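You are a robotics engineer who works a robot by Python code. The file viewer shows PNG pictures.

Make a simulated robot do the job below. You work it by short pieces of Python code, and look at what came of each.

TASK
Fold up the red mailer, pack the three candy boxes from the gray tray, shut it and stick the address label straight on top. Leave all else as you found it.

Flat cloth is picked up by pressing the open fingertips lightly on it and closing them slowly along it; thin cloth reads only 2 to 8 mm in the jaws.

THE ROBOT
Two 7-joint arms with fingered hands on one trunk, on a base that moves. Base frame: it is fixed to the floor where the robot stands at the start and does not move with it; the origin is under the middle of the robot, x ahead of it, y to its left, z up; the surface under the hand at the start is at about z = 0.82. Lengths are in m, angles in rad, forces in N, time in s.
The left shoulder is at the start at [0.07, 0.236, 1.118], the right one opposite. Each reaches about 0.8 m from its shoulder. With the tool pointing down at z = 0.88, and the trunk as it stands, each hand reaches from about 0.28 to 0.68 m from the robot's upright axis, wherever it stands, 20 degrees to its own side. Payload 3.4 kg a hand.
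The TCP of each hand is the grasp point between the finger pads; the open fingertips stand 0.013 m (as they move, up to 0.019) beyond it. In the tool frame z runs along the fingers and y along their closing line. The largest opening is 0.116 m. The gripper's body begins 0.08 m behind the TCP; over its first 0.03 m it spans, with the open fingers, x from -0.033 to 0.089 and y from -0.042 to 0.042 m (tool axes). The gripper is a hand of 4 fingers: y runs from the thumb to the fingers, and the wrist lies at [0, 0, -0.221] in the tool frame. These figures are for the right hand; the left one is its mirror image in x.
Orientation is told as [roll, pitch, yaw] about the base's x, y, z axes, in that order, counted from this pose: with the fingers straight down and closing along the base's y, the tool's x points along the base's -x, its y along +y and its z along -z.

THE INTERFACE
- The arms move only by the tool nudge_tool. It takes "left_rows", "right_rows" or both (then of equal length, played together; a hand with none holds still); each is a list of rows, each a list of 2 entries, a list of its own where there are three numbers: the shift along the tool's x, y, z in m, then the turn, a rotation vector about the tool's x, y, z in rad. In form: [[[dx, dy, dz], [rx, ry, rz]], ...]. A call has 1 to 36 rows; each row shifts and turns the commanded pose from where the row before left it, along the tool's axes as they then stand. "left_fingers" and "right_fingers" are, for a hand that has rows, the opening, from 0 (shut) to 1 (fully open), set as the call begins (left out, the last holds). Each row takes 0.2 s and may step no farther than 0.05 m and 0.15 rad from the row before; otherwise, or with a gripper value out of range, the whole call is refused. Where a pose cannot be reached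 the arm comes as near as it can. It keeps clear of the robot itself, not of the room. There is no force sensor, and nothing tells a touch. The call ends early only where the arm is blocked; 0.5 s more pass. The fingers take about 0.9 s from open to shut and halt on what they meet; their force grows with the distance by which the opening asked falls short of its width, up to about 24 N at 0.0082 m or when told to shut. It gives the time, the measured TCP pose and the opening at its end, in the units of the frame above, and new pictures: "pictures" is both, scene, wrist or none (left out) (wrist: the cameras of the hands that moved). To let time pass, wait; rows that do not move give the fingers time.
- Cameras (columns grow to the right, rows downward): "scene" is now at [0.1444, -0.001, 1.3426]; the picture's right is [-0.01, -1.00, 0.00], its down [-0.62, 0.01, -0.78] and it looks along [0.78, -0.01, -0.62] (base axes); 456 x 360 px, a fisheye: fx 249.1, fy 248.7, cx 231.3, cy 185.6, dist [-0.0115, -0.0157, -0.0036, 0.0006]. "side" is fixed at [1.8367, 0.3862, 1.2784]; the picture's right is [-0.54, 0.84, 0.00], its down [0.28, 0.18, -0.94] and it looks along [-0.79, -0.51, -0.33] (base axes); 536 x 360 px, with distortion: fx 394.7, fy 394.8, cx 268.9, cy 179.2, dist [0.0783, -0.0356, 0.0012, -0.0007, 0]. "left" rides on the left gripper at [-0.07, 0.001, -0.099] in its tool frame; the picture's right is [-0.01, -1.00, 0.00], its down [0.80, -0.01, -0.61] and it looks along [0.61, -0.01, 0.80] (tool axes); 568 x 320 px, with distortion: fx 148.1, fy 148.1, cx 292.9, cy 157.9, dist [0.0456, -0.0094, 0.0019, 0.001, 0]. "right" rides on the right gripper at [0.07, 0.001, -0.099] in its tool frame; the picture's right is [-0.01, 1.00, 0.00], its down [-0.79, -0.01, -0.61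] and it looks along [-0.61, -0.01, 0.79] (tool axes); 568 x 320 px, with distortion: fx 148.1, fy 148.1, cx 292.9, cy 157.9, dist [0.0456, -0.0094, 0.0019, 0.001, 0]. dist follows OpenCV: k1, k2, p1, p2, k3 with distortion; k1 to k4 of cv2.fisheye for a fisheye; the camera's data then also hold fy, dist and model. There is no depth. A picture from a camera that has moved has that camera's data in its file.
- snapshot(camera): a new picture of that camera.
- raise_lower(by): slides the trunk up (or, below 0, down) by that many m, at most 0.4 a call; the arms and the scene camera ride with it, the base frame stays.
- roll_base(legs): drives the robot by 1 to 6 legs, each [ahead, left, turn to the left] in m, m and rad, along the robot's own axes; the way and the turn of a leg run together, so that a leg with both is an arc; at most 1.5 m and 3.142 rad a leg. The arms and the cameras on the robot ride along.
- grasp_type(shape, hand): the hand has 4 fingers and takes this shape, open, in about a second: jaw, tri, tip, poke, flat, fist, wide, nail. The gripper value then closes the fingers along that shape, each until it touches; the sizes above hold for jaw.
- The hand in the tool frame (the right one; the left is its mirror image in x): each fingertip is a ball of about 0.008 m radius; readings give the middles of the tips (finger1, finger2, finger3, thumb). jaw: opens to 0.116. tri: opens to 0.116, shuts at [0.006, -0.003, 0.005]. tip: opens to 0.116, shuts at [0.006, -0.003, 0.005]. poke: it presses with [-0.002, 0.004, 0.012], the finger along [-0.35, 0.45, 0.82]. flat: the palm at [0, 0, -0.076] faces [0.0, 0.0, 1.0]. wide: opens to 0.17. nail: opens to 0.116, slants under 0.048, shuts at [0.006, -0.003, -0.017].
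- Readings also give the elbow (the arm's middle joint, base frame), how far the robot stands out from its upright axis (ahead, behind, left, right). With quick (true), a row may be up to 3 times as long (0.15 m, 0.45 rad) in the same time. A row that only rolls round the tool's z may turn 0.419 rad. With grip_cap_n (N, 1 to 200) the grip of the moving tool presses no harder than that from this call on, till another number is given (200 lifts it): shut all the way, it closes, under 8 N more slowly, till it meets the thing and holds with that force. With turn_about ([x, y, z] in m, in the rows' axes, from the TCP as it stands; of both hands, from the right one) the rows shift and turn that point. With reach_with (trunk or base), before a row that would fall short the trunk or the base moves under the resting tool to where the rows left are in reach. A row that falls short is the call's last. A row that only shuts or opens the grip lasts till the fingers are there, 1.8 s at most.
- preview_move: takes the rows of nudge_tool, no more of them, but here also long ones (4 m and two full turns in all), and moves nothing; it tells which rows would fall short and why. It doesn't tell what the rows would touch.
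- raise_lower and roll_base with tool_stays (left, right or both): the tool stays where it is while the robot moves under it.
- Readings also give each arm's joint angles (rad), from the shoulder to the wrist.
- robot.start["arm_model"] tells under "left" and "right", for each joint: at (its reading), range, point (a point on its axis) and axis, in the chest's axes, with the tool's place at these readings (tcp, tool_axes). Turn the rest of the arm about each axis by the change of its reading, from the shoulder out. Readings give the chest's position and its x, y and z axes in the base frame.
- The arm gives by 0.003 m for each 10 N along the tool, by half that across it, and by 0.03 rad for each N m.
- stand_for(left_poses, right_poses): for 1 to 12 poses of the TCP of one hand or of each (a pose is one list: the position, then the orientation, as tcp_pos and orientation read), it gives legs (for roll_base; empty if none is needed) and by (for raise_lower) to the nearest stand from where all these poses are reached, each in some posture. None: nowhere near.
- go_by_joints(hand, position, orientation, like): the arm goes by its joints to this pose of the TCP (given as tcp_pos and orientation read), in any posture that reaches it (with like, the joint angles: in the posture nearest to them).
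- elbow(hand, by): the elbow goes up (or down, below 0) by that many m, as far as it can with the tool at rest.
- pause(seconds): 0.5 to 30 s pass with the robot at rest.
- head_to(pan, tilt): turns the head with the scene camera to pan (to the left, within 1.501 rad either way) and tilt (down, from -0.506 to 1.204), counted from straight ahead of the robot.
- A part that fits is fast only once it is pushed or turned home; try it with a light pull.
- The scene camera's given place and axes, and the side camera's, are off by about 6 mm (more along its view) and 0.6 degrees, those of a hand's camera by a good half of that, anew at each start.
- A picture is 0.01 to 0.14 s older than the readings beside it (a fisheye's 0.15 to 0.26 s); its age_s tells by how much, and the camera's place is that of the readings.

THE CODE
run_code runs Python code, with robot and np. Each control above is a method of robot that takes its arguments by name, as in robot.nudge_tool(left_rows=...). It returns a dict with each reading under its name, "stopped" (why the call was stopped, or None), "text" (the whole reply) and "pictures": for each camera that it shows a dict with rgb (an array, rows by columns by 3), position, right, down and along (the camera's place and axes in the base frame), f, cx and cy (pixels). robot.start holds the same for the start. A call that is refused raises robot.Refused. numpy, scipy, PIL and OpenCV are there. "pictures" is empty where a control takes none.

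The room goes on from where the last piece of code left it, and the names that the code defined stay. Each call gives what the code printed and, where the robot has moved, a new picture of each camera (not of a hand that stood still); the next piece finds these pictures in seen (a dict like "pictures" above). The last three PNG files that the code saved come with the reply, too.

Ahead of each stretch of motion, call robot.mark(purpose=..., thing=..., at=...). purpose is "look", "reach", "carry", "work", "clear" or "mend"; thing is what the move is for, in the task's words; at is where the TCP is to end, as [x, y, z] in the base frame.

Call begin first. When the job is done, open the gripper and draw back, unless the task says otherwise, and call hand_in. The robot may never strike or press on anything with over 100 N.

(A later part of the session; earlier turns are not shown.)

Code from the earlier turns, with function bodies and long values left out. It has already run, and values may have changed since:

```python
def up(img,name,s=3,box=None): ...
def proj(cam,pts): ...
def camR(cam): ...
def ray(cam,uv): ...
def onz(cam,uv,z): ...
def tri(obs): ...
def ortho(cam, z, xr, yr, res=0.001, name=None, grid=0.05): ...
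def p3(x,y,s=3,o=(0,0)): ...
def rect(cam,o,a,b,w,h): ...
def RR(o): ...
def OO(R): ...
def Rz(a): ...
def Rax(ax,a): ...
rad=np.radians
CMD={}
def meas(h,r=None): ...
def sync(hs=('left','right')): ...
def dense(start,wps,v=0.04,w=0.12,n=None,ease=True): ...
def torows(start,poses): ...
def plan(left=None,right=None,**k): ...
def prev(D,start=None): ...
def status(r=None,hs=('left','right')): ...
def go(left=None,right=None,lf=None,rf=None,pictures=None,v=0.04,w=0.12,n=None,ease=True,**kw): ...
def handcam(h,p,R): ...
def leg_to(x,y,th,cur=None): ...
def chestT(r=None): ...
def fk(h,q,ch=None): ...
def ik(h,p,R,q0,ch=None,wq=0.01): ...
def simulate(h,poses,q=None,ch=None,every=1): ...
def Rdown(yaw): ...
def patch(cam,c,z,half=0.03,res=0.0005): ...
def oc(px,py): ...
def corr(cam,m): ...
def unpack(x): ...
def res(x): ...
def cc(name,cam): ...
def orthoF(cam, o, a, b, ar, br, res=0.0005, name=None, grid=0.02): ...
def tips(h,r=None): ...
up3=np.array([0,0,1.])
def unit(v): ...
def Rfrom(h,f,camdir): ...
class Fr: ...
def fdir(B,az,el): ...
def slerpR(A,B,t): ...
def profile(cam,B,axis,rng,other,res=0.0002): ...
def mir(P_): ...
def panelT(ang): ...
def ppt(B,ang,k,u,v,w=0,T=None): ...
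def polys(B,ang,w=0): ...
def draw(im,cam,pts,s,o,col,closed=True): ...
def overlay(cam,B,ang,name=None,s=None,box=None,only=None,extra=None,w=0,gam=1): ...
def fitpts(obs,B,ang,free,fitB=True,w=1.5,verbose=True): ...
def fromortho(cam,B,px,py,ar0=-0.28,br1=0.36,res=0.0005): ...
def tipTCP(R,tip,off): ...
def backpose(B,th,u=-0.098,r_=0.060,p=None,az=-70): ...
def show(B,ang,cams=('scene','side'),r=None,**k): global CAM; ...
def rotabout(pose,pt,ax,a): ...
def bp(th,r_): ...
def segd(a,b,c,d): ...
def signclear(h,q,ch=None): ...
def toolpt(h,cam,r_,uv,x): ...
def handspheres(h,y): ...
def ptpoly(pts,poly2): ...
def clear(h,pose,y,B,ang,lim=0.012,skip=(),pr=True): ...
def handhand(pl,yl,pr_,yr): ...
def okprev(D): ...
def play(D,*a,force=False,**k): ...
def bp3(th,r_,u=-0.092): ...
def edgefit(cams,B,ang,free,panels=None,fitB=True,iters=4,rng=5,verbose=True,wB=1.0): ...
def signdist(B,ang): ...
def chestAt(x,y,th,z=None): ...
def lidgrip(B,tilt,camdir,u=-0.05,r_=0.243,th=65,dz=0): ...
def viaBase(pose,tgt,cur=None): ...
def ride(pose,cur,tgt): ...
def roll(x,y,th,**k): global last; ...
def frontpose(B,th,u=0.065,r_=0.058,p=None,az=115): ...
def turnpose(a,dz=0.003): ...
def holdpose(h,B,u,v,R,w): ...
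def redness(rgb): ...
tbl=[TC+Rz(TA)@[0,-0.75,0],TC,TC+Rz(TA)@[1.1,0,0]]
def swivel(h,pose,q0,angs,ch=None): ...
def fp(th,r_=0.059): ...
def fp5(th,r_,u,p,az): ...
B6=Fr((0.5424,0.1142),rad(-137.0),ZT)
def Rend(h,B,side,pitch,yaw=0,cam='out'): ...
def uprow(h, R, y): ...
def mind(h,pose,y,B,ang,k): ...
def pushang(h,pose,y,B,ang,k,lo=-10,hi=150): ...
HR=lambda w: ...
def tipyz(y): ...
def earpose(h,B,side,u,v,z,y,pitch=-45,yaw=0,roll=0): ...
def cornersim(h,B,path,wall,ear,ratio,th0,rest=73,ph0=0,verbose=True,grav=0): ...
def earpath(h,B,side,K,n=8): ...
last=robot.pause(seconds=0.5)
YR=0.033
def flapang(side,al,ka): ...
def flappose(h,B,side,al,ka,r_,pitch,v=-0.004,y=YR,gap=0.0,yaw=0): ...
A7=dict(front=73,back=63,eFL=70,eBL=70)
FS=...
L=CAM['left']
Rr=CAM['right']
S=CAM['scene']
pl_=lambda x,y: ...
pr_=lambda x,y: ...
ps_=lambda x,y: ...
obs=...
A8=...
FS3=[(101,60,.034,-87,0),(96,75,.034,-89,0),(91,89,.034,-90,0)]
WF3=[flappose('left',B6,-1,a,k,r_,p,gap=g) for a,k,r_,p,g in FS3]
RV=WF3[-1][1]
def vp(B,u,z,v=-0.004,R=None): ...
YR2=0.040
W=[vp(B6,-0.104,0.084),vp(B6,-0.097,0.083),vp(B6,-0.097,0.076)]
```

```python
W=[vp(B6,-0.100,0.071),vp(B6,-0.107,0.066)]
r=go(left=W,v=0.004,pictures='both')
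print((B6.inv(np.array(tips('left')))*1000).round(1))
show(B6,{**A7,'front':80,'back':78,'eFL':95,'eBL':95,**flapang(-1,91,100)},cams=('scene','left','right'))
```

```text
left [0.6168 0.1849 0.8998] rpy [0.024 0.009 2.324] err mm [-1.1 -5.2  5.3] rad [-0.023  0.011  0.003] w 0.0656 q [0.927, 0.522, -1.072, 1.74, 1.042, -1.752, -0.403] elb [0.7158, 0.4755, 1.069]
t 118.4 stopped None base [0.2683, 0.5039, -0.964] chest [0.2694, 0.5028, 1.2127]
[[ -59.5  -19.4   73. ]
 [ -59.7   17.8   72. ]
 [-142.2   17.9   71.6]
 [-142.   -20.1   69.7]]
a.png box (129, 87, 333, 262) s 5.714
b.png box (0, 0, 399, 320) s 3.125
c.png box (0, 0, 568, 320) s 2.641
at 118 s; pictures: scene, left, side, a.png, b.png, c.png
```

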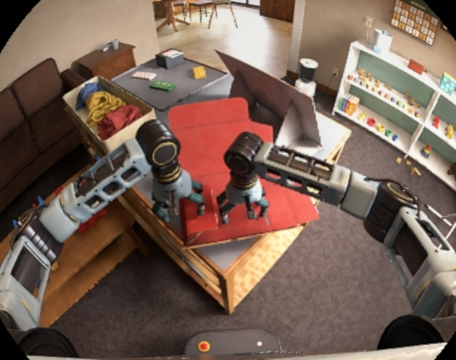

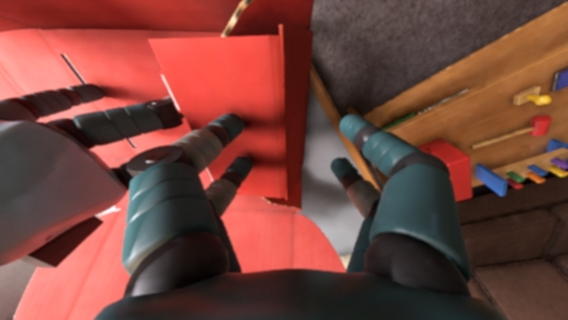

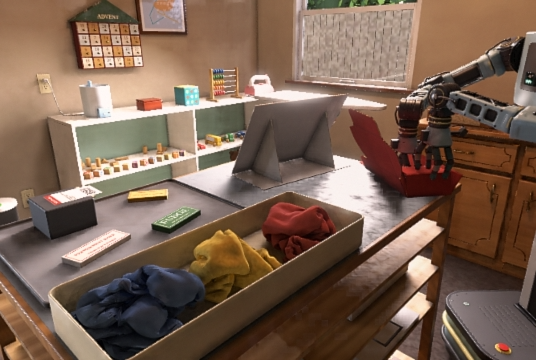

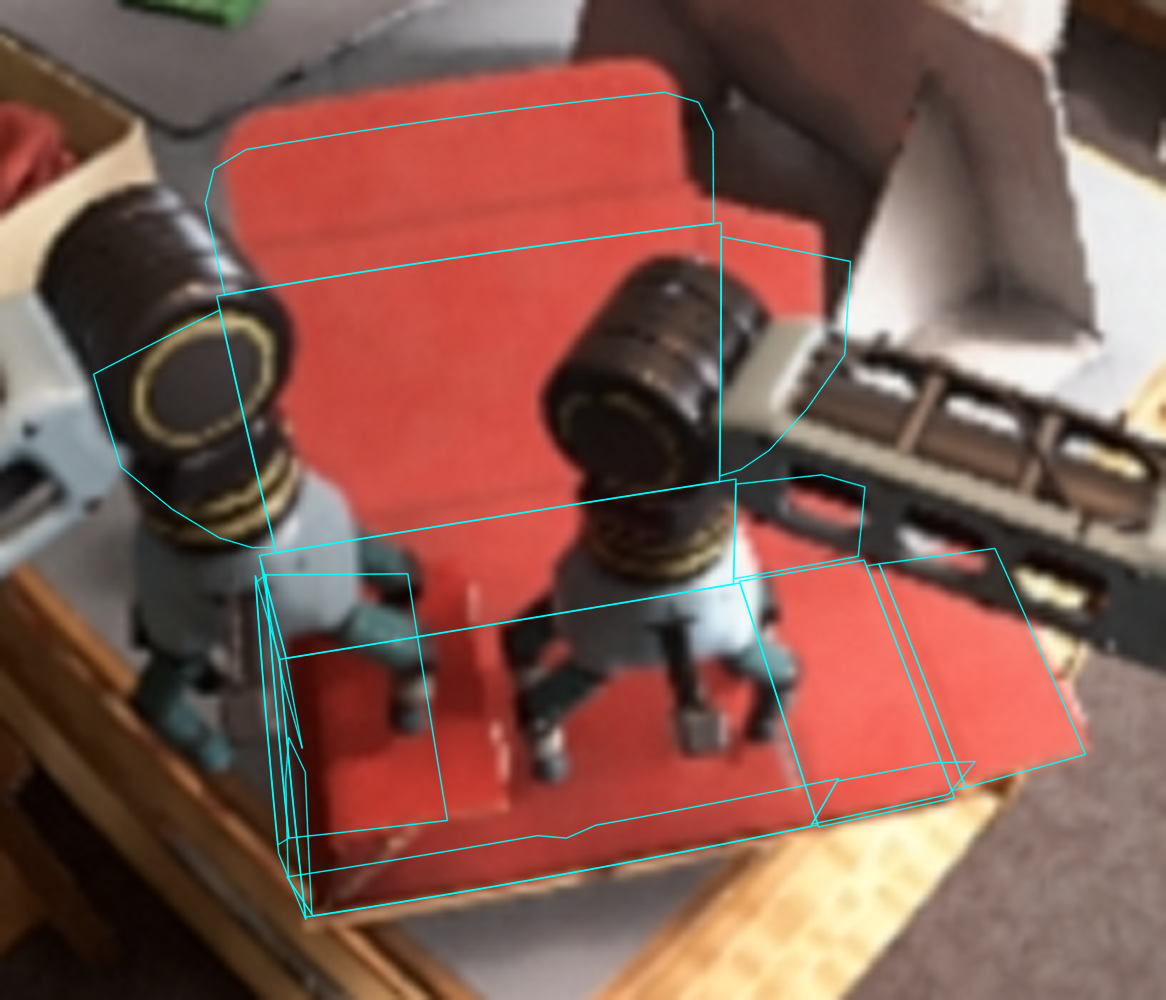

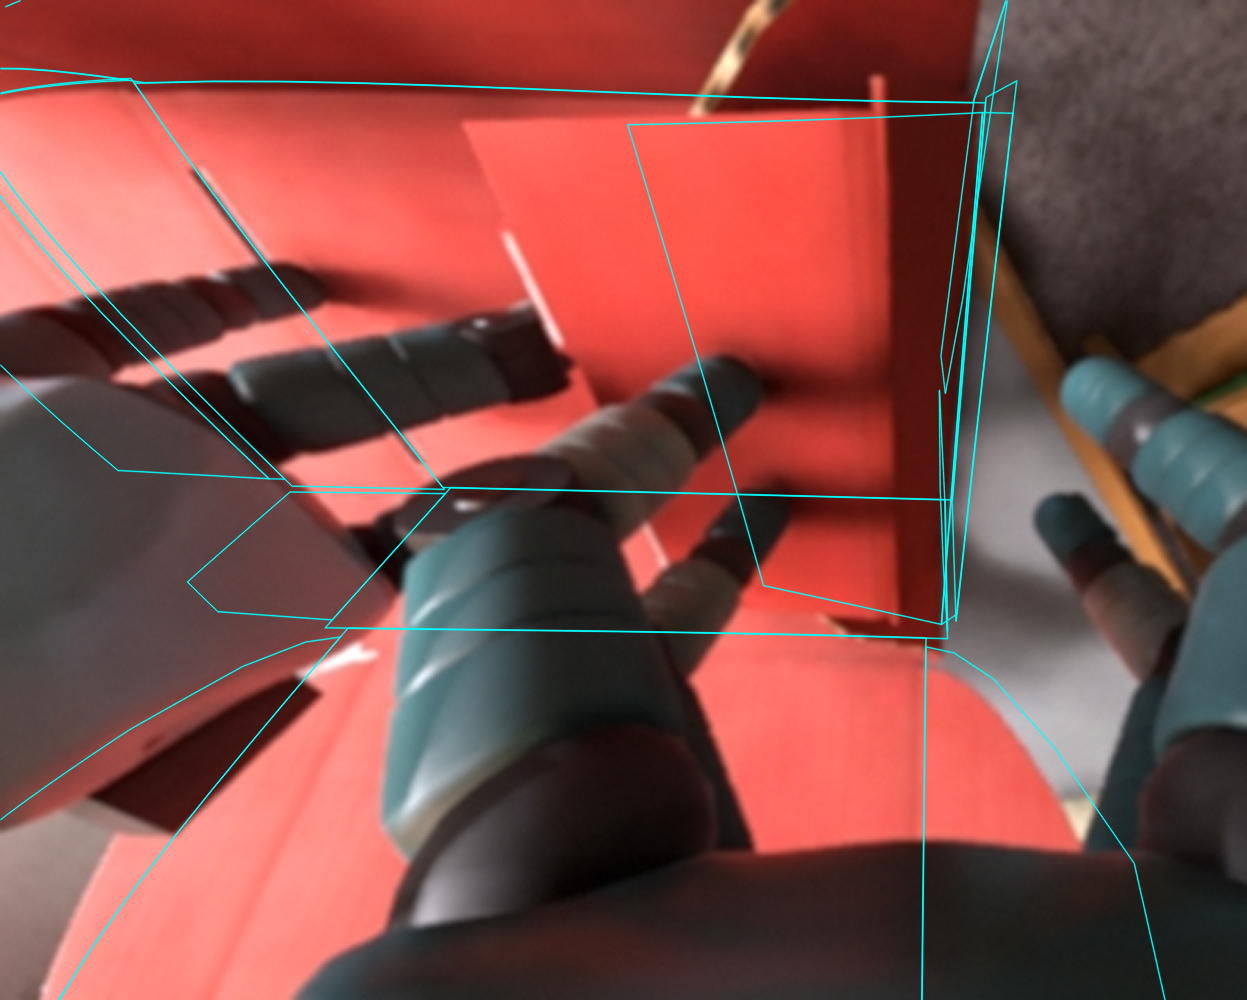

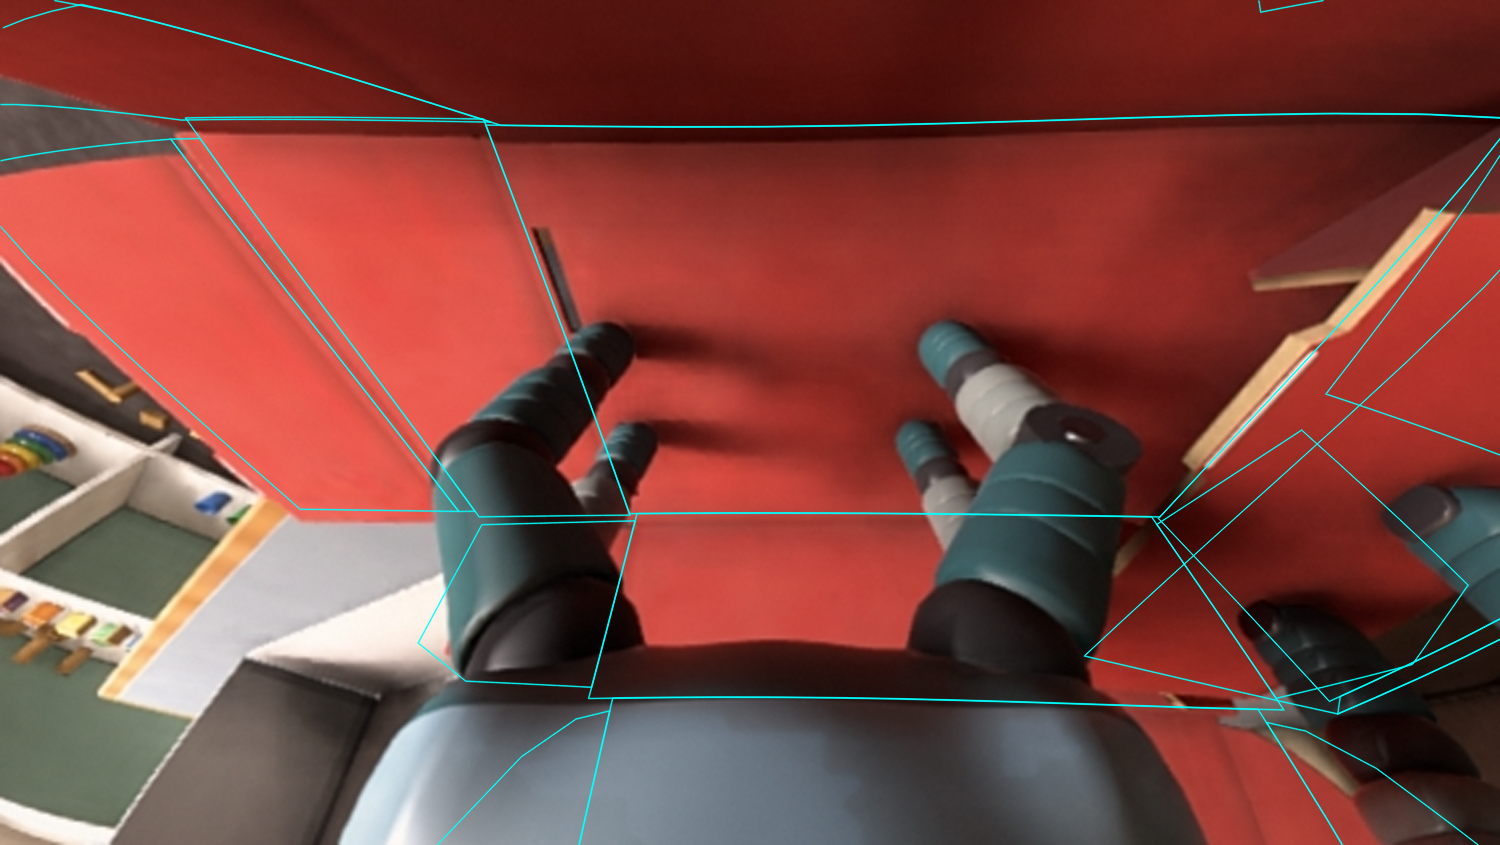

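```python
A9=dict(front=70,back=60,eFL=80,eBL=80,oL=58,sL=6,iL=6)
for pitch in (-40,-46,-52):
  print('pitch',pitch)
  for (u,z,y,fa,ba) in [(0.165,0.042,0.089,73,80),(0.135,0.042,0.089,80,80),(0.106,0.042,0.089,82,82),(0.106,0.042,0.083,91,91)]:
    P=earpose('right',B6,1,u,0,z,y,pitch)
    A={**A9,'front':fa,'back':ba}
    pf=pushang('right',P,y,B6,A,'eFR',hi=75); pb=pushang('right',P,y,B6,A,'eBR',hi=75)
    print(u,y,pf,pb); clear('right',P,y,B6,{**A,'eFR':pf[0]+1 if pf else 0,'eBR':pb[0]+1 if pb else 0},lim=0.01,skip=('eFR','eBR'))
RHL=Rfrom('left',-up3,-B6.v)
HL=lambda w,u=-0.025,v=-0.012:(B6.p(u,v,w+0.013),RHL)
PR0=earpose('right',B6,1,0.212,0.034,0.056,0.089,-48,10,2)
p0,R0=CMD['right']
WR=[(p0+up3*0.035,R0),(B6.p(0.125,0.005,0.085),slerpR(R0,PR0[1],0.45)),PR0]
DR=dense(CMD['right'],WR,v=0.035,w=0.13)
simulate('right',DR,every=3); print(okprev({'right':DR}))
```

```text
pitch -40
0.165 0.089 (np.float64(15.0), 'distb+', [180.0, -128.0, -9.0]) (np.float64(9.0), 'distb-', [180.0, 128.0, -9.0])
   right table: tipc- 8
0.135 0.089 (np.float64(24.0), 'distb+', [160.0, -136.0, -11.0]) (np.float64(24.0), 'distb-', [160.0, 136.0, -11.0])
   right table: tipc- 8
0.106 0.089 (np.float64(75.0), 'distb+', [112.0, -125.0, -2.0]) (np.float64(75.0), 'distb-', [112.0, 125.0, -2.0])
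   right back: distb- -6, tipb- 2 | front: distb+ -6, tipb+ 2 | lid: distb- 7 | dR: distb- 5 | table: tipc- 8
0.106 0.083 (np.float64(75.0), 'distb+', [112.0, -128.0, -7.0]) (np.float64(75.0), 'distb-', [112.0, 128.0, -7.0])
   right back: distb- -3, tipb- 3, tipc- 10 | front: distb+ -3, tipb+ 3, tipc+ 10 | lid: distb- 8 | dR: distb- 2, proxb- 4 | oR: tipc+ 8, tipc- 8 | table: tipc- 8
pitch -46
0.165 0.089 (np.float64(16.0), 'distb+', [179.0, -129.0, -9.0]) (np.float64(9.0), 'distb-', [178.0, 130.0, -9.0])
   right 
0.135 0.089 (np.float64(25.0), 'distb+', [157.0, -138.0, -10.0]) (np.float64(25.0), 'distb-', [157.0, 138.0, -10.0])
   right 
0.106 0.089 (np.float64(75.0), 'distb+', [116.0, -130.0, -4.0]) (np.float64(75.0), 'distb-', [116.0, 130.0, -4.0])
   right back: distb- -6, tipb- 2 | front: distb+ -6, tipb+ 2 | lid: distb- 5 | dR: distb- 2, proxb- 9
0.106 0.083 (np.float64(75.0), 'distb+', [112.0, -129.0, -6.0]) (np.float64(75.0), 'distb-', [112.0, 129.0, -6.0])
   right back: distb- -4, tipb- 3 | front: distb+ -4, tipb+ 3 | lid: distb- 6 | dR: distb- -3, proxb- -0
pitch -52
0.165 0.089 (np.float64(16.0), 'distb+', [177.0, -131.0, -8.0]) (np.float64(10.0), 'distb-', [177.0, 131.0, -9.0])
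   right 
0.135 0.089 (np.float64(26.0), 'distb+', [155.0, -140.0, -9.0]) (np.float64(26.0), 'distb-', [155.0, 140.0, -9.0])
   right 
0.106 0.089 (np.float64(75.0), 'distb+', [116.0, -131.0, -3.0]) (np.float64(75.0), 'distb-', [116.0, 131.0, -3.0])
   right back: distb- -8, tipb- 2 | front: distb+ -8, tipb+ 2 | lid: distb- 3 | dR: distb- -1, proxb- 7
0.106 0.083 (np.float64(75.0), 'distb+', [111.0, -131.0, -4.0]) (np.float64(75.0), 'distb-', [111.0, 131.0, -4.0])
   right back: distb- -5, tipb- 3 | front: distb+ -5, tipb+ 3 | lid: distb- 4 | dR: distb- -6, proxb- -3
0 [0.5   0.079 0.849] q [ 1.06  0.34 -1.33  1.44  1.09 -1.56 -0.67] elb [0.196 0.081 1.086] wr [0.5   0.079 1.071] e 0.0000 0.000
3 [0.49  0.068 0.891] q [ 1.09  0.5  -1.26  1.62  1.17 -1.51 -0.94] elb [0.156 0.065 1.099] wr [0.461 0.062 1.11 ] e 0.0000 0.000
6 [0.464 0.038 0.907] q [ 1.05  0.7  -1.18  1.69  1.31 -1.38 -1.41] elb [0.102 0.059 1.105] wr [0.404 0.015 1.119] e 0.0000 0.000
9 [0.444 0.009 0.907] q [ 0.99  0.79 -1.1   1.6   1.5  -1.3  -1.98] elb [0.073 0.062 1.104] wr [ 0.361 -0.04   1.106] e 0.0000 0.000
12 [ 0.425 -0.021  0.894] q [ 0.95  0.76 -1.03  1.35  1.69 -1.35 -2.6 ] elb [0.077 0.065 1.096] wr [ 0.332 -0.102  1.077] e 0.0000 0.000
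15 [ 0.408 -0.055  0.866] q [ 0.84  0.63 -0.78  1.12  1.57 -1.54 -3.  ] elb [0.102 0.076 1.069] wr [ 0.318 -0.138  1.052] e 0.0157 0.131
16 [ 0.405 -0.061  0.86 ] q [ 0.84  0.65 -0.79  1.14  1.57 -1.52 -3.  ] elb [0.098 0.076 1.07 ] wr [ 0.317 -0.135  1.051] e 0.0228 0.193
right hand would fall short: row 16, 17 (row 16: joint 7 at its end (1 is at the shoulder); short by 0.016 m and 0.122 rad; another posture of the arm reaches the last pose; with reach_with the robot looks for a place from which the rows are in reach)
right fingertips at the last pose, as now bent (base frame): [[0.36, -0.038, 0.845], [0.378, -0.016, 0.871], [0.458, -0.079, 0.869], [0.44, -0.101, 0.843]]
False
at 118 s; pictures: scene, side
```

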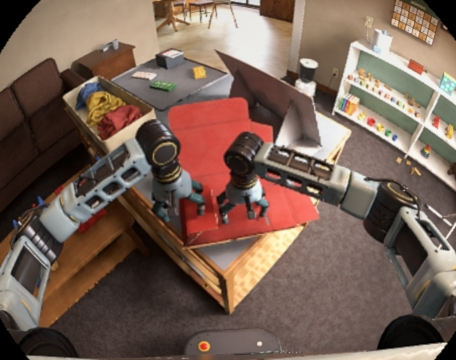

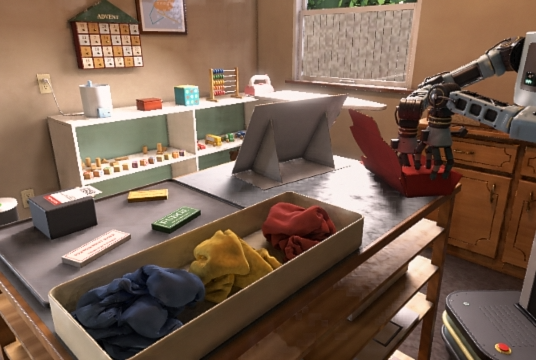

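```python
def earposeU(h,B,side,u,v,z,y,pitch=-35,yaw=0,roll=0):
    """camera up; (u,v,z): middle of the upper row of tips"""
    R=Rend(h,B,side,pitch,yaw)@Rz(np.pi+rad(roll)); off=uprow(h,R,y)*np.array([-1,1,1]); return (B.p(side*u,v,z)-R@off,R)
for pitch,z in ((-25,0.047),(-32,0.045),(-39,0.043)):
  print('pitch',pitch)
  for (u,y,fa,ba) in [(0.165,0.089,73,80),(0.135,0.089,82,82),(0.108,0.089,86,86),(0.108,0.085,91,91)]:
    P=earposeU('right',B6,1,u,0,z,y,pitch)
    A={**A9,'front':fa,'back':ba}
    pf=pushang('right',P,y,B6,A,'eFR',hi=60); pb=pushang('right',P,y,B6,A,'eBR',hi=60)
    print(u,y,pf,pb); clear('right',P,y,B6,{**A,'eFR':pf[0]+1 if pf else 0,'eBR':pb[0]+1 if pb else 0},lim=0.01,skip=('eFR','eBR'))
  PR0=earposeU('right',B6,1,0.212,0.040,z+0.008,0.089,pitch,11)
  WR=[(p0+up3*0.035,R0),(B6.p(0.13,0.005,0.08),slerpR(R0,PR0[1],0.45)),PR0,earposeU('right',B6,1,0.18,0.04,z,0.089,pitch,11),earposeU('right',B6,1,0.18,-0.012,z,0.089,pitch,12),earposeU('right',B6,1,0.165,-0.01,z,0.089,pitch,0),earposeU('right',B6,1,0.108,0,z,0.089,pitch,0)]
  DR=dense(CMD['right'],WR,v=0.035,w=0.13)
  simulate('right',DR,every=4); print(okprev({'right':DR}))
```

```text
pitch -25
0.165 0.089 (np.float64(14.0), 'distc-', [183.0, -128.0, -8.0]) (np.float64(8.0), 'distc+', [182.0, 129.0, -8.0])
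   right table: tipb+ 8
0.135 0.089 (np.float64(19.0), 'distc-', [164.0, -134.0, -11.0]) (np.float64(19.0), 'distc+', [164.0, 134.0, -11.0])
   right table: tipb+ 8
0.108 0.089 (np.float64(60.0), 'distc-', [111.0, -126.0, -8.0]) (np.float64(60.0), 'distc+', [111.0, 126.0, -8.0])
   right back: distc+ -1, tipc+ 5, tipb+ 9, distb+ 10 | front: distc- -1, tipc- 5, tipb- 9, distb- 10 | lid: distc+ 10 | dR: distc+ 8 | table: tipb+ 8
0.108 0.085 (np.float64(30.0), 'proxb-', [184.0, -113.0, -13.0]) (np.float64(30.0), 'proxb+', [184.0, 113.0, -13.0])
   right back: distc+ 0, tipc+ 5, tipb+ 7, distb+ 9 | front: distc- 0, tipc- 5, tipb- 7, distb- 9 | dR: distc+ 9 | oR: tipb+ 9, tipb- 9, distb- 10, distb+ 10 | table: tipb+ 8
0 [0.5   0.079 0.851] q [ 1.07  0.34 -1.33  1.44  1.1  -1.57 -0.67] elb [0.196 0.081 1.086] wr [0.5   0.079 1.072] e 0.0000 0.000
4 [0.474 0.052 0.897] q [ 1.07  0.42 -1.12  1.3   1.39 -1.69 -0.6 ] elb [0.176 0.07  1.095] wr [ 0.467 -0.017  1.107] e 0.0000 0.000
8 [0.441 0.003 0.9  ] q [ 1.05  0.44 -0.96  0.91  1.63 -1.76 -0.61] elb [0.169 0.069 1.095] wr [ 0.4   -0.129  1.073] e 0.0000 0.000
12 [ 0.418 -0.051  0.872] q [ 1.13  0.3  -0.88  0.2   1.76 -1.79 -0.71] elb [0.209 0.074 1.112] wr [ 0.314 -0.191  1.004] e 0.0126 0.068
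16 [ 0.405 -0.003  0.849] q [ 0.91  0.4  -0.81  0.43  1.9  -1.77 -0.51] elb [0.168 0.084 1.066] wr [ 0.289 -0.167  0.943] e 0.0000 0.000
20 [0.464 0.041 0.849] q [ 0.63  0.53 -0.73  1.05  1.95 -1.38 -0.14] elb [0.107 0.11  1.023] wr [ 0.317 -0.096  0.943] e 0.0000 0.000
right hand would fall short: row 12, 13, 14, 15 (row 12: the arm is stretched; short by 0.012 m and 0.087 rad; another posture of the arm reaches the last pose; with reach_with the robot looks for a place from which the rows are in reach)
right fingertips at the last pose, as now bent (base frame): [[0.51, 0.012, 0.865], [0.498, 0.001, 0.831], [0.429, 0.075, 0.831], [0.441, 0.086, 0.865]]
False
pitch -32
0.165 0.089 (np.float64(15.0), 'distc-', [182.0, -128.0, -9.0]) (np.float64(9.0), 'distc+', [181.0, 129.0, -9.0])
   right table: tipb+ 8
0.135 0.089 (np.float64(20.0), 'distc-', [162.0, -135.0, -11.0]) (np.float64(20.0), 'distc+', [162.0, 135.0, -11.0])
   right table: tipb+ 8
0.108 0.089 (np.float64(60.0), 'distc-', [111.0, -126.0, -7.0]) (np.float64(60.0), 'distc+', [111.0, 126.0, -7.0])
   right back: distc+ -2, tipc+ 5 | front: distc- -2, tipc- 5 | lid: distc+ 10 | dR: distc+ 6 | table: tipb+ 8
0.108 0.085 (np.float64(60.0), 'distc-', [110.0, -125.0, -8.0]) (np.float64(60.0), 'distc+', [110.0, 125.0, -8.0])
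   right back: distc+ -0, tipc+ 5, tipb+ 9 | front: distc- -0, tipc- 5, tipb- 9 | dR: distc+ 6, proxc+ 9 | oR: tipb+ 10, tipb- 10 | table: tipb+ 8
0 [0.5   0.079 0.85 ] q [ 1.07  0.34 -1.33  1.44  1.1  -1.57 -0.67] elb [0.196 0.081 1.086] wr [0.5   0.079 1.072] e 0.0000 0.000
4 [0.474 0.052 0.897] q [ 1.07  0.43 -1.13  1.33  1.37 -1.68 -0.57] elb [0.174 0.07  1.095] wr [ 0.468 -0.011  1.109] e 0.0000 0.000
8 [0.44  0.002 0.9  ] q [ 1.04  0.47 -0.97  1.    1.59 -1.73 -0.54] elb [0.161 0.067 1.094] wr [ 0.402 -0.119  1.082] e 0.0000 0.000
12 [ 0.416 -0.054  0.869] q [ 1.15  0.29 -0.9   0.2   1.71 -1.76 -0.69] elb [0.213 0.074 1.116] wr [ 0.323 -0.191  1.013] e 0.0069 0.037
16 [ 0.402 -0.004  0.848] q [ 0.84  0.51 -0.82  0.73  1.87 -1.67 -0.37] elb [0.132 0.084 1.058] wr [ 0.294 -0.157  0.965] e 0.0000 0.000
20 [0.462 0.039 0.848] q [ 0.65  0.58 -0.79  1.15  1.87 -1.33 -0.04] elb [0.098 0.104 1.031] wr [ 0.324 -0.089  0.965] e 0.0000 0.000
right hand would fall short: row 13, 14, 15 (row 13: the arm is stretched; short by 0.014 m and 0.105 rad; another posture of the arm reaches the last pose; with reach_with the robot looks for a place from which the rows are in reach)
right fingertips at the last pose, as now bent (base frame): [[0.509, 0.012, 0.862], [0.495, -0.002, 0.829], [0.425, 0.071, 0.829], [0.44, 0.085, 0.861]]
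False
pitch -39
0.165 0.089 (np.float64(15.0), 'distc-', [180.0, -128.0, -9.0]) (np.float64(9.0), 'distc+', [180.0, 129.0, -9.0])
   right table: tipb+ 8
0.135 0.089 (np.float64(21.0), 'distc-', [160.0, -136.0, -10.0]) (np.float64(21.0), 'distc+', [160.0, 136.0, -10.0])
   right table: tipb+ 8
0.108 0.089 (np.float64(60.0), 'distc-', [110.0, -125.0, -6.0]) (np.float64(60.0), 'distc+', [110.0, 125.0, -6.0])
   right back: distc+ -2, tipc+ 5 | front: distc- -2, tipc- 5 | lid: distc+ 9 | dR: distc+ 4, proxc+ 8 | table: tipb+ 8
0.108 0.085 (np.float64(60.0), 'distc-', [109.0, -124.0, -7.0]) (np.float64(60.0), 'distc+', [109.0, 124.0, -7.0])
   right back: distc+ -0, tipc+ 5 | front: distc- -0, tipc- 5 | dR: distc+ 3, proxc+ 5 | table: tipb+ 8
0 [0.5   0.079 0.85 ] q [ 1.06  0.34 -1.33  1.44  1.09 -1.57 -0.67] elb [0.196 0.081 1.086] wr [0.5   0.079 1.071] e 0.0000 0.000
4 [0.474 0.052 0.897] q [ 1.07  0.43 -1.14  1.36  1.34 -1.67 -0.54] elb [0.173 0.069 1.096] wr [ 0.468 -0.004  1.111] e 0.0000 0.000
8 [0.439 0.    0.899] q [ 1.04  0.49 -0.99  1.08  1.55 -1.71 -0.48] elb [0.153 0.066 1.094] wr [ 0.404 -0.108  1.089] e 0.0000 0.000
12 [ 0.415 -0.056  0.867] q [ 1.17  0.27 -0.92  0.2   1.65 -1.73 -0.67] elb [0.217 0.074 1.12 ] wr [ 0.332 -0.191  1.022] e 0.0011 0.006
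16 [ 0.4   -0.005  0.846] q [ 0.81  0.58 -0.83  0.92  1.8  -1.6  -0.26] elb [0.113 0.083 1.057] wr [ 0.301 -0.145  0.985] e 0.0000 0.000
20 [0.46  0.037 0.846] q [ 0.67  0.61 -0.81  1.24  1.76 -1.31  0.08] elb [0.093 0.1   1.036] wr [ 0.334 -0.08   0.985] e 0.0000 0.000
right hand would fall short: row 14 (row 14: the arm is stretched; short by 0.011 m and 0.122 rad; another posture of the arm reaches the last pose; with reach_with the robot looks for a place from which the rows are in reach)
right fingertips at the last pose, as now bent (base frame): [[0.508, 0.011, 0.858], [0.491, -0.005, 0.829], [0.422, 0.068, 0.829], [0.439, 0.085, 0.858]]
False
at 118 s; pictures: scene, side
```

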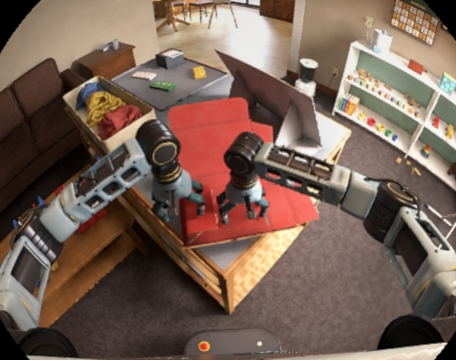

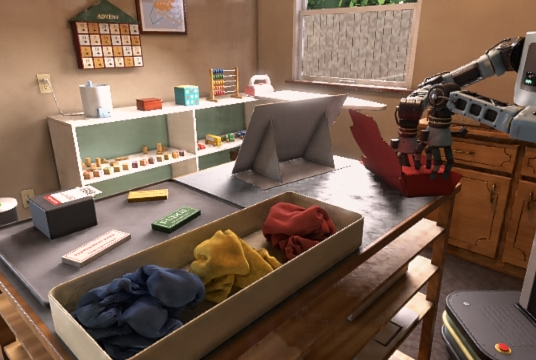

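```python
FR=[flappose('right',B6,1,a,k,r_,p,gap=g,v=-0.015) for a,k,r_,p,g in FS]
FLn=[flappose('left',B6,-1,a,k,r_,p,v=-0.01) for a,k,r_,p in [(55,10,.058,-45),(75,18,.056,-55),(90,30,.052,-68),(92,60,.048,-82),(92,90,.046,-90)]]+[vp(B6,-0.115,0.026)]
CR=[earposeU('right',B6,1,0.212,0.040,0.053,0.089,-30,11),earposeU('right',B6,1,0.18,-0.012,0.045,0.089,-30,12),earposeU('right',B6,1,0.108,0,0.045,0.089,-30,0)]
def chain(h,poses,ch,q=None,lab=''):
    q=np.array(last[h+'_joint angles']) if q is None else q; out=[]
    for p,R in poses:
        q,e,er=ik(h,p,R,q,ch); out.append('q4 %.2f q6 %.2f q7 %.2f%s'%(q[3],q[5],q[6],'' if e<0.002 and er<0.02 else ' FAIL %.3f'%e))
    print(lab,h,' | '.join(out)); return q
for du,dv,th in [(0.10,0.0,-0.96),(0.13,0.0,-0.92),(0.13,0.02,-0.85),(0.16,0.02,-0.85)]:
    b=np.array([0.2683,0.5039,0])+B6.d(du,dv,0); ch=chestAt(b[0],b[1],th,1.212)
    t=(np.array([0.448,0.249])-b[:2]); print('stand',b[:2].round(3),th,'corner in robot frame',(Rz(-th)[:2,:2]@t).round(3))
    chain('right',CR,ch,lab=' grip'); chain('right',[FR[i] for i in (8,5,2,0)]+[],ch,lab=' flap'); chain('left',[HL(0.13),HL(0)]+FLn,ch,lab=' roll')
```

```text
stand [0.195 0.436] -0.96 corner in robot frame [0.298 0.1  ]
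 grip right q4 0.21 q6 -1.67 q7 -0.49 | q4 0.99 q6 -1.55 q7 -0.16 | q4 1.24 q6 -1.25 q7 0.11
 flap right q4 1.49 q6 -1.70 q7 -0.54 | q4 1.66 q6 -1.42 q7 -0.85 | q4 1.21 q6 -1.44 q7 -1.62 | q4 0.20 q6 -1.57 q7 -2.25 FAIL 0.003
 roll left q4 1.84 q6 -1.92 q7 -0.37 | q4 1.71 q6 -1.64 q7 -0.45 | q4 1.67 q6 -1.10 q7 -1.57 | q4 1.87 q6 -1.13 q7 -1.15 | q4 1.97 q6 -1.32 q7 -0.77 | q4 1.96 q6 -1.55 q7 -0.55 | q4 1.91 q6 -1.65 q7 -0.47 | q4 1.83 q6 -1.52 q7 -0.54
stand [0.173 0.415] -0.92 corner in robot frame [0.299 0.118]
 grip right q4 0.62 q6 -1.58 q7 -0.28 | q4 1.09 q6 -1.47 q7 -0.10 | q4 1.30 q6 -1.17 q7 0.17
 flap right q4 1.47 q6 -1.70 q7 -0.48 | q4 1.70 q6 -1.40 q7 -0.77 | q4 1.32 q6 -1.37 q7 -1.56 | q4 0.54 q6 -1.50 q7 -2.09
 roll left q4 1.85 q6 -1.91 q7 -0.43 | q4 1.72 q6 -1.63 q7 -0.51 | q4 1.56 q6 -1.68 q7 -1.43 | q4 1.80 q6 -1.68 q7 -1.15 | q4 1.92 q6 -1.78 q7 -0.92 | q4 1.93 q6 -1.91 q7 -0.78 | q4 1.90 q6 -1.96 q7 -0.73 | q4 1.81 q6 -1.81 q7 -0.81
stand [0.187 0.401] -0.85 corner in robot frame [0.286 0.096]
 grip right q4 0.99 q6 -1.49 q7 -0.16 | q4 1.32 q6 -1.36 q7 -0.05 | q4 1.49 q6 -1.06 q7 0.21
 flap right q4 1.66 q6 -1.72 q7 -0.38 | q4 1.88 q6 -1.35 q7 -0.69 | q4 1.50 q6 -1.28 q7 -1.55 | q4 0.88 q6 -1.41 q7 -2.00
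 roll left q4 1.86 q6 -1.93 q7 -0.41 | q4 1.73 q6 -1.64 q7 -0.50 | q4 1.60 q6 -1.64 q7 -1.41 | q4 1.82 q6 -1.65 q7 -1.13 | q4 1.94 q6 -1.76 q7 -0.89 | q4 1.95 q6 -1.90 q7 -0.75 | q4 1.91 q6 -1.95 q7 -0.70 | q4 1.83 q6 -1.80 q7 -0.78
stand [0.165 0.38 ] -0.85 corner in robot frame [0.285 0.126]
 grip right q4 1.03 q6 -1.44 q7 -0.11 | q4 1.34 q6 -1.32 q7 -0.00 | q4 1.48 q6 -1.03 q7 0.27
 flap right q4 1.58 q6 -1.72 q7 -0.35 | q4 1.85 q6 -1.36 q7 -0.63 | q4 1.54 q6 -1.25 q7 -1.49 | q4 0.96 q6 -1.36 q7 -1.94
 roll left q4 1.90 q6 -1.92 q7 -0.46 | q4 1.77 q6 -1.63 q7 -0.55 | q4 1.51 q6 -1.66 q7 -1.49 | q4 1.77 q6 -1.64 q7 -1.21 | q4 1.92 q6 -1.73 q7 -0.96 | q4 1.95 q6 -1.87 q7 -0.80 | q4 1.93 q6 -1.92 q7 -0.75 | q4 1.84 q6 -1.78 q7 -0.83
at 118 s; pictures: none, as the robot has not moved
```

```python
pl,Rl=CMD['left']; pr,Rr_=CMD['right']
DL=dense(CMD['left'],[(pl+B6.d(-0.004,0,0.02),Rl),(pl+B6.d(-0.022,0,0.055),Rl),(pl+B6.d(-0.02,0,0.098),Rl)],v=0.018)
DRr=dense(CMD['right'],[(pr+up3*0.085,Rr_)],n=3)
D={'left':DL+[DL[-1]]*1,'right':[CMD['right']]*(len(DL)-2)+DRr}
print(len(DL),okprev(D))
cur=last['robot x, y, heading']; tgt=(0.172,0.402,-0.87)
for h in D: print(h,(B6.inv(ride(D[h][-1],cur,tgt)[0])*1000).round(0))
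robot.mark(purpose='mend',thing='red mailer: let the left side wall up again',at=list(map(float,DL[-1][0])))
r=play(D)
robot.mark(purpose='reach',thing='red mailer: front and back walls',at=list(map(float,ride(CMD['right'],cur,tgt)[0])))
roll(*tgt)
show(B6,A9,cams=('scene','left','right'),extra=[tbl])
```

```text
7 True
left [-31.  -3. 169.]
right [150.  15.  91.]
left [0.6356 0.2025 0.9907] rpy [-1.000e-03  6.000e-03  2.325e+00] err mm [ 3.  -1.2 -1.8] rad [-0.004 -0.005  0.004] w 0.0636 q [1.272, 0.66, -1.216, 1.843, 1.375, -1.789, -0.307] elb [0.7502, 0.4801, 1.1457]
right [0.5012 0.0797 0.9144] rpy [-0.001 -0.001 -0.818] err mm [ 1.1  0.8 -0.6] rad [-0.001  0.     0.002] w 0.0848 q [1.161, 0.372, -1.279, 1.548, 1.182, -1.684, -0.618] elb [0.1944, 0.065, 1.1118]
t 121.3 stopped None base [0.2683, 0.5039, -0.964] chest [0.273, 0.5023, 1.2106]
left [0.5668 0.1411 0.9914] rpy [1.000e-03 6.000e-03 2.421e+00] err mm [ 1.6  1.3 -1.1] rad [-0.005 -0.004 -0.001] w 0.0636 q [1.272, 0.66, -1.216, 1.841, 1.375, -1.791, -0.305] elb [0.6553, 0.424, 1.1494]
right [0.4471 0.0038 0.9159] rpy [-0.002 -0.001 -0.724] err mm [1.1 1.6 0.9] rad [-0.002  0.001 -0.005] w 0.0848 q [1.161, 0.374, -1.279, 1.548, 1.182, -1.684, -0.618] elb [0.142, -0.0379, 1.1083]
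t 122.7 stopped None base [0.1725, 0.4017, -0.863] chest [0.1782, 0.4021, 1.211]
a.png box (89, 86, 304, 265) s 5.587
b.png box (42, 0, 506, 320) s 3.125
c.png box (163, 0, 568, 320) s 3.125
at 123 s; pictures: scene, right, left, side, a.png, b.png, c.png
```

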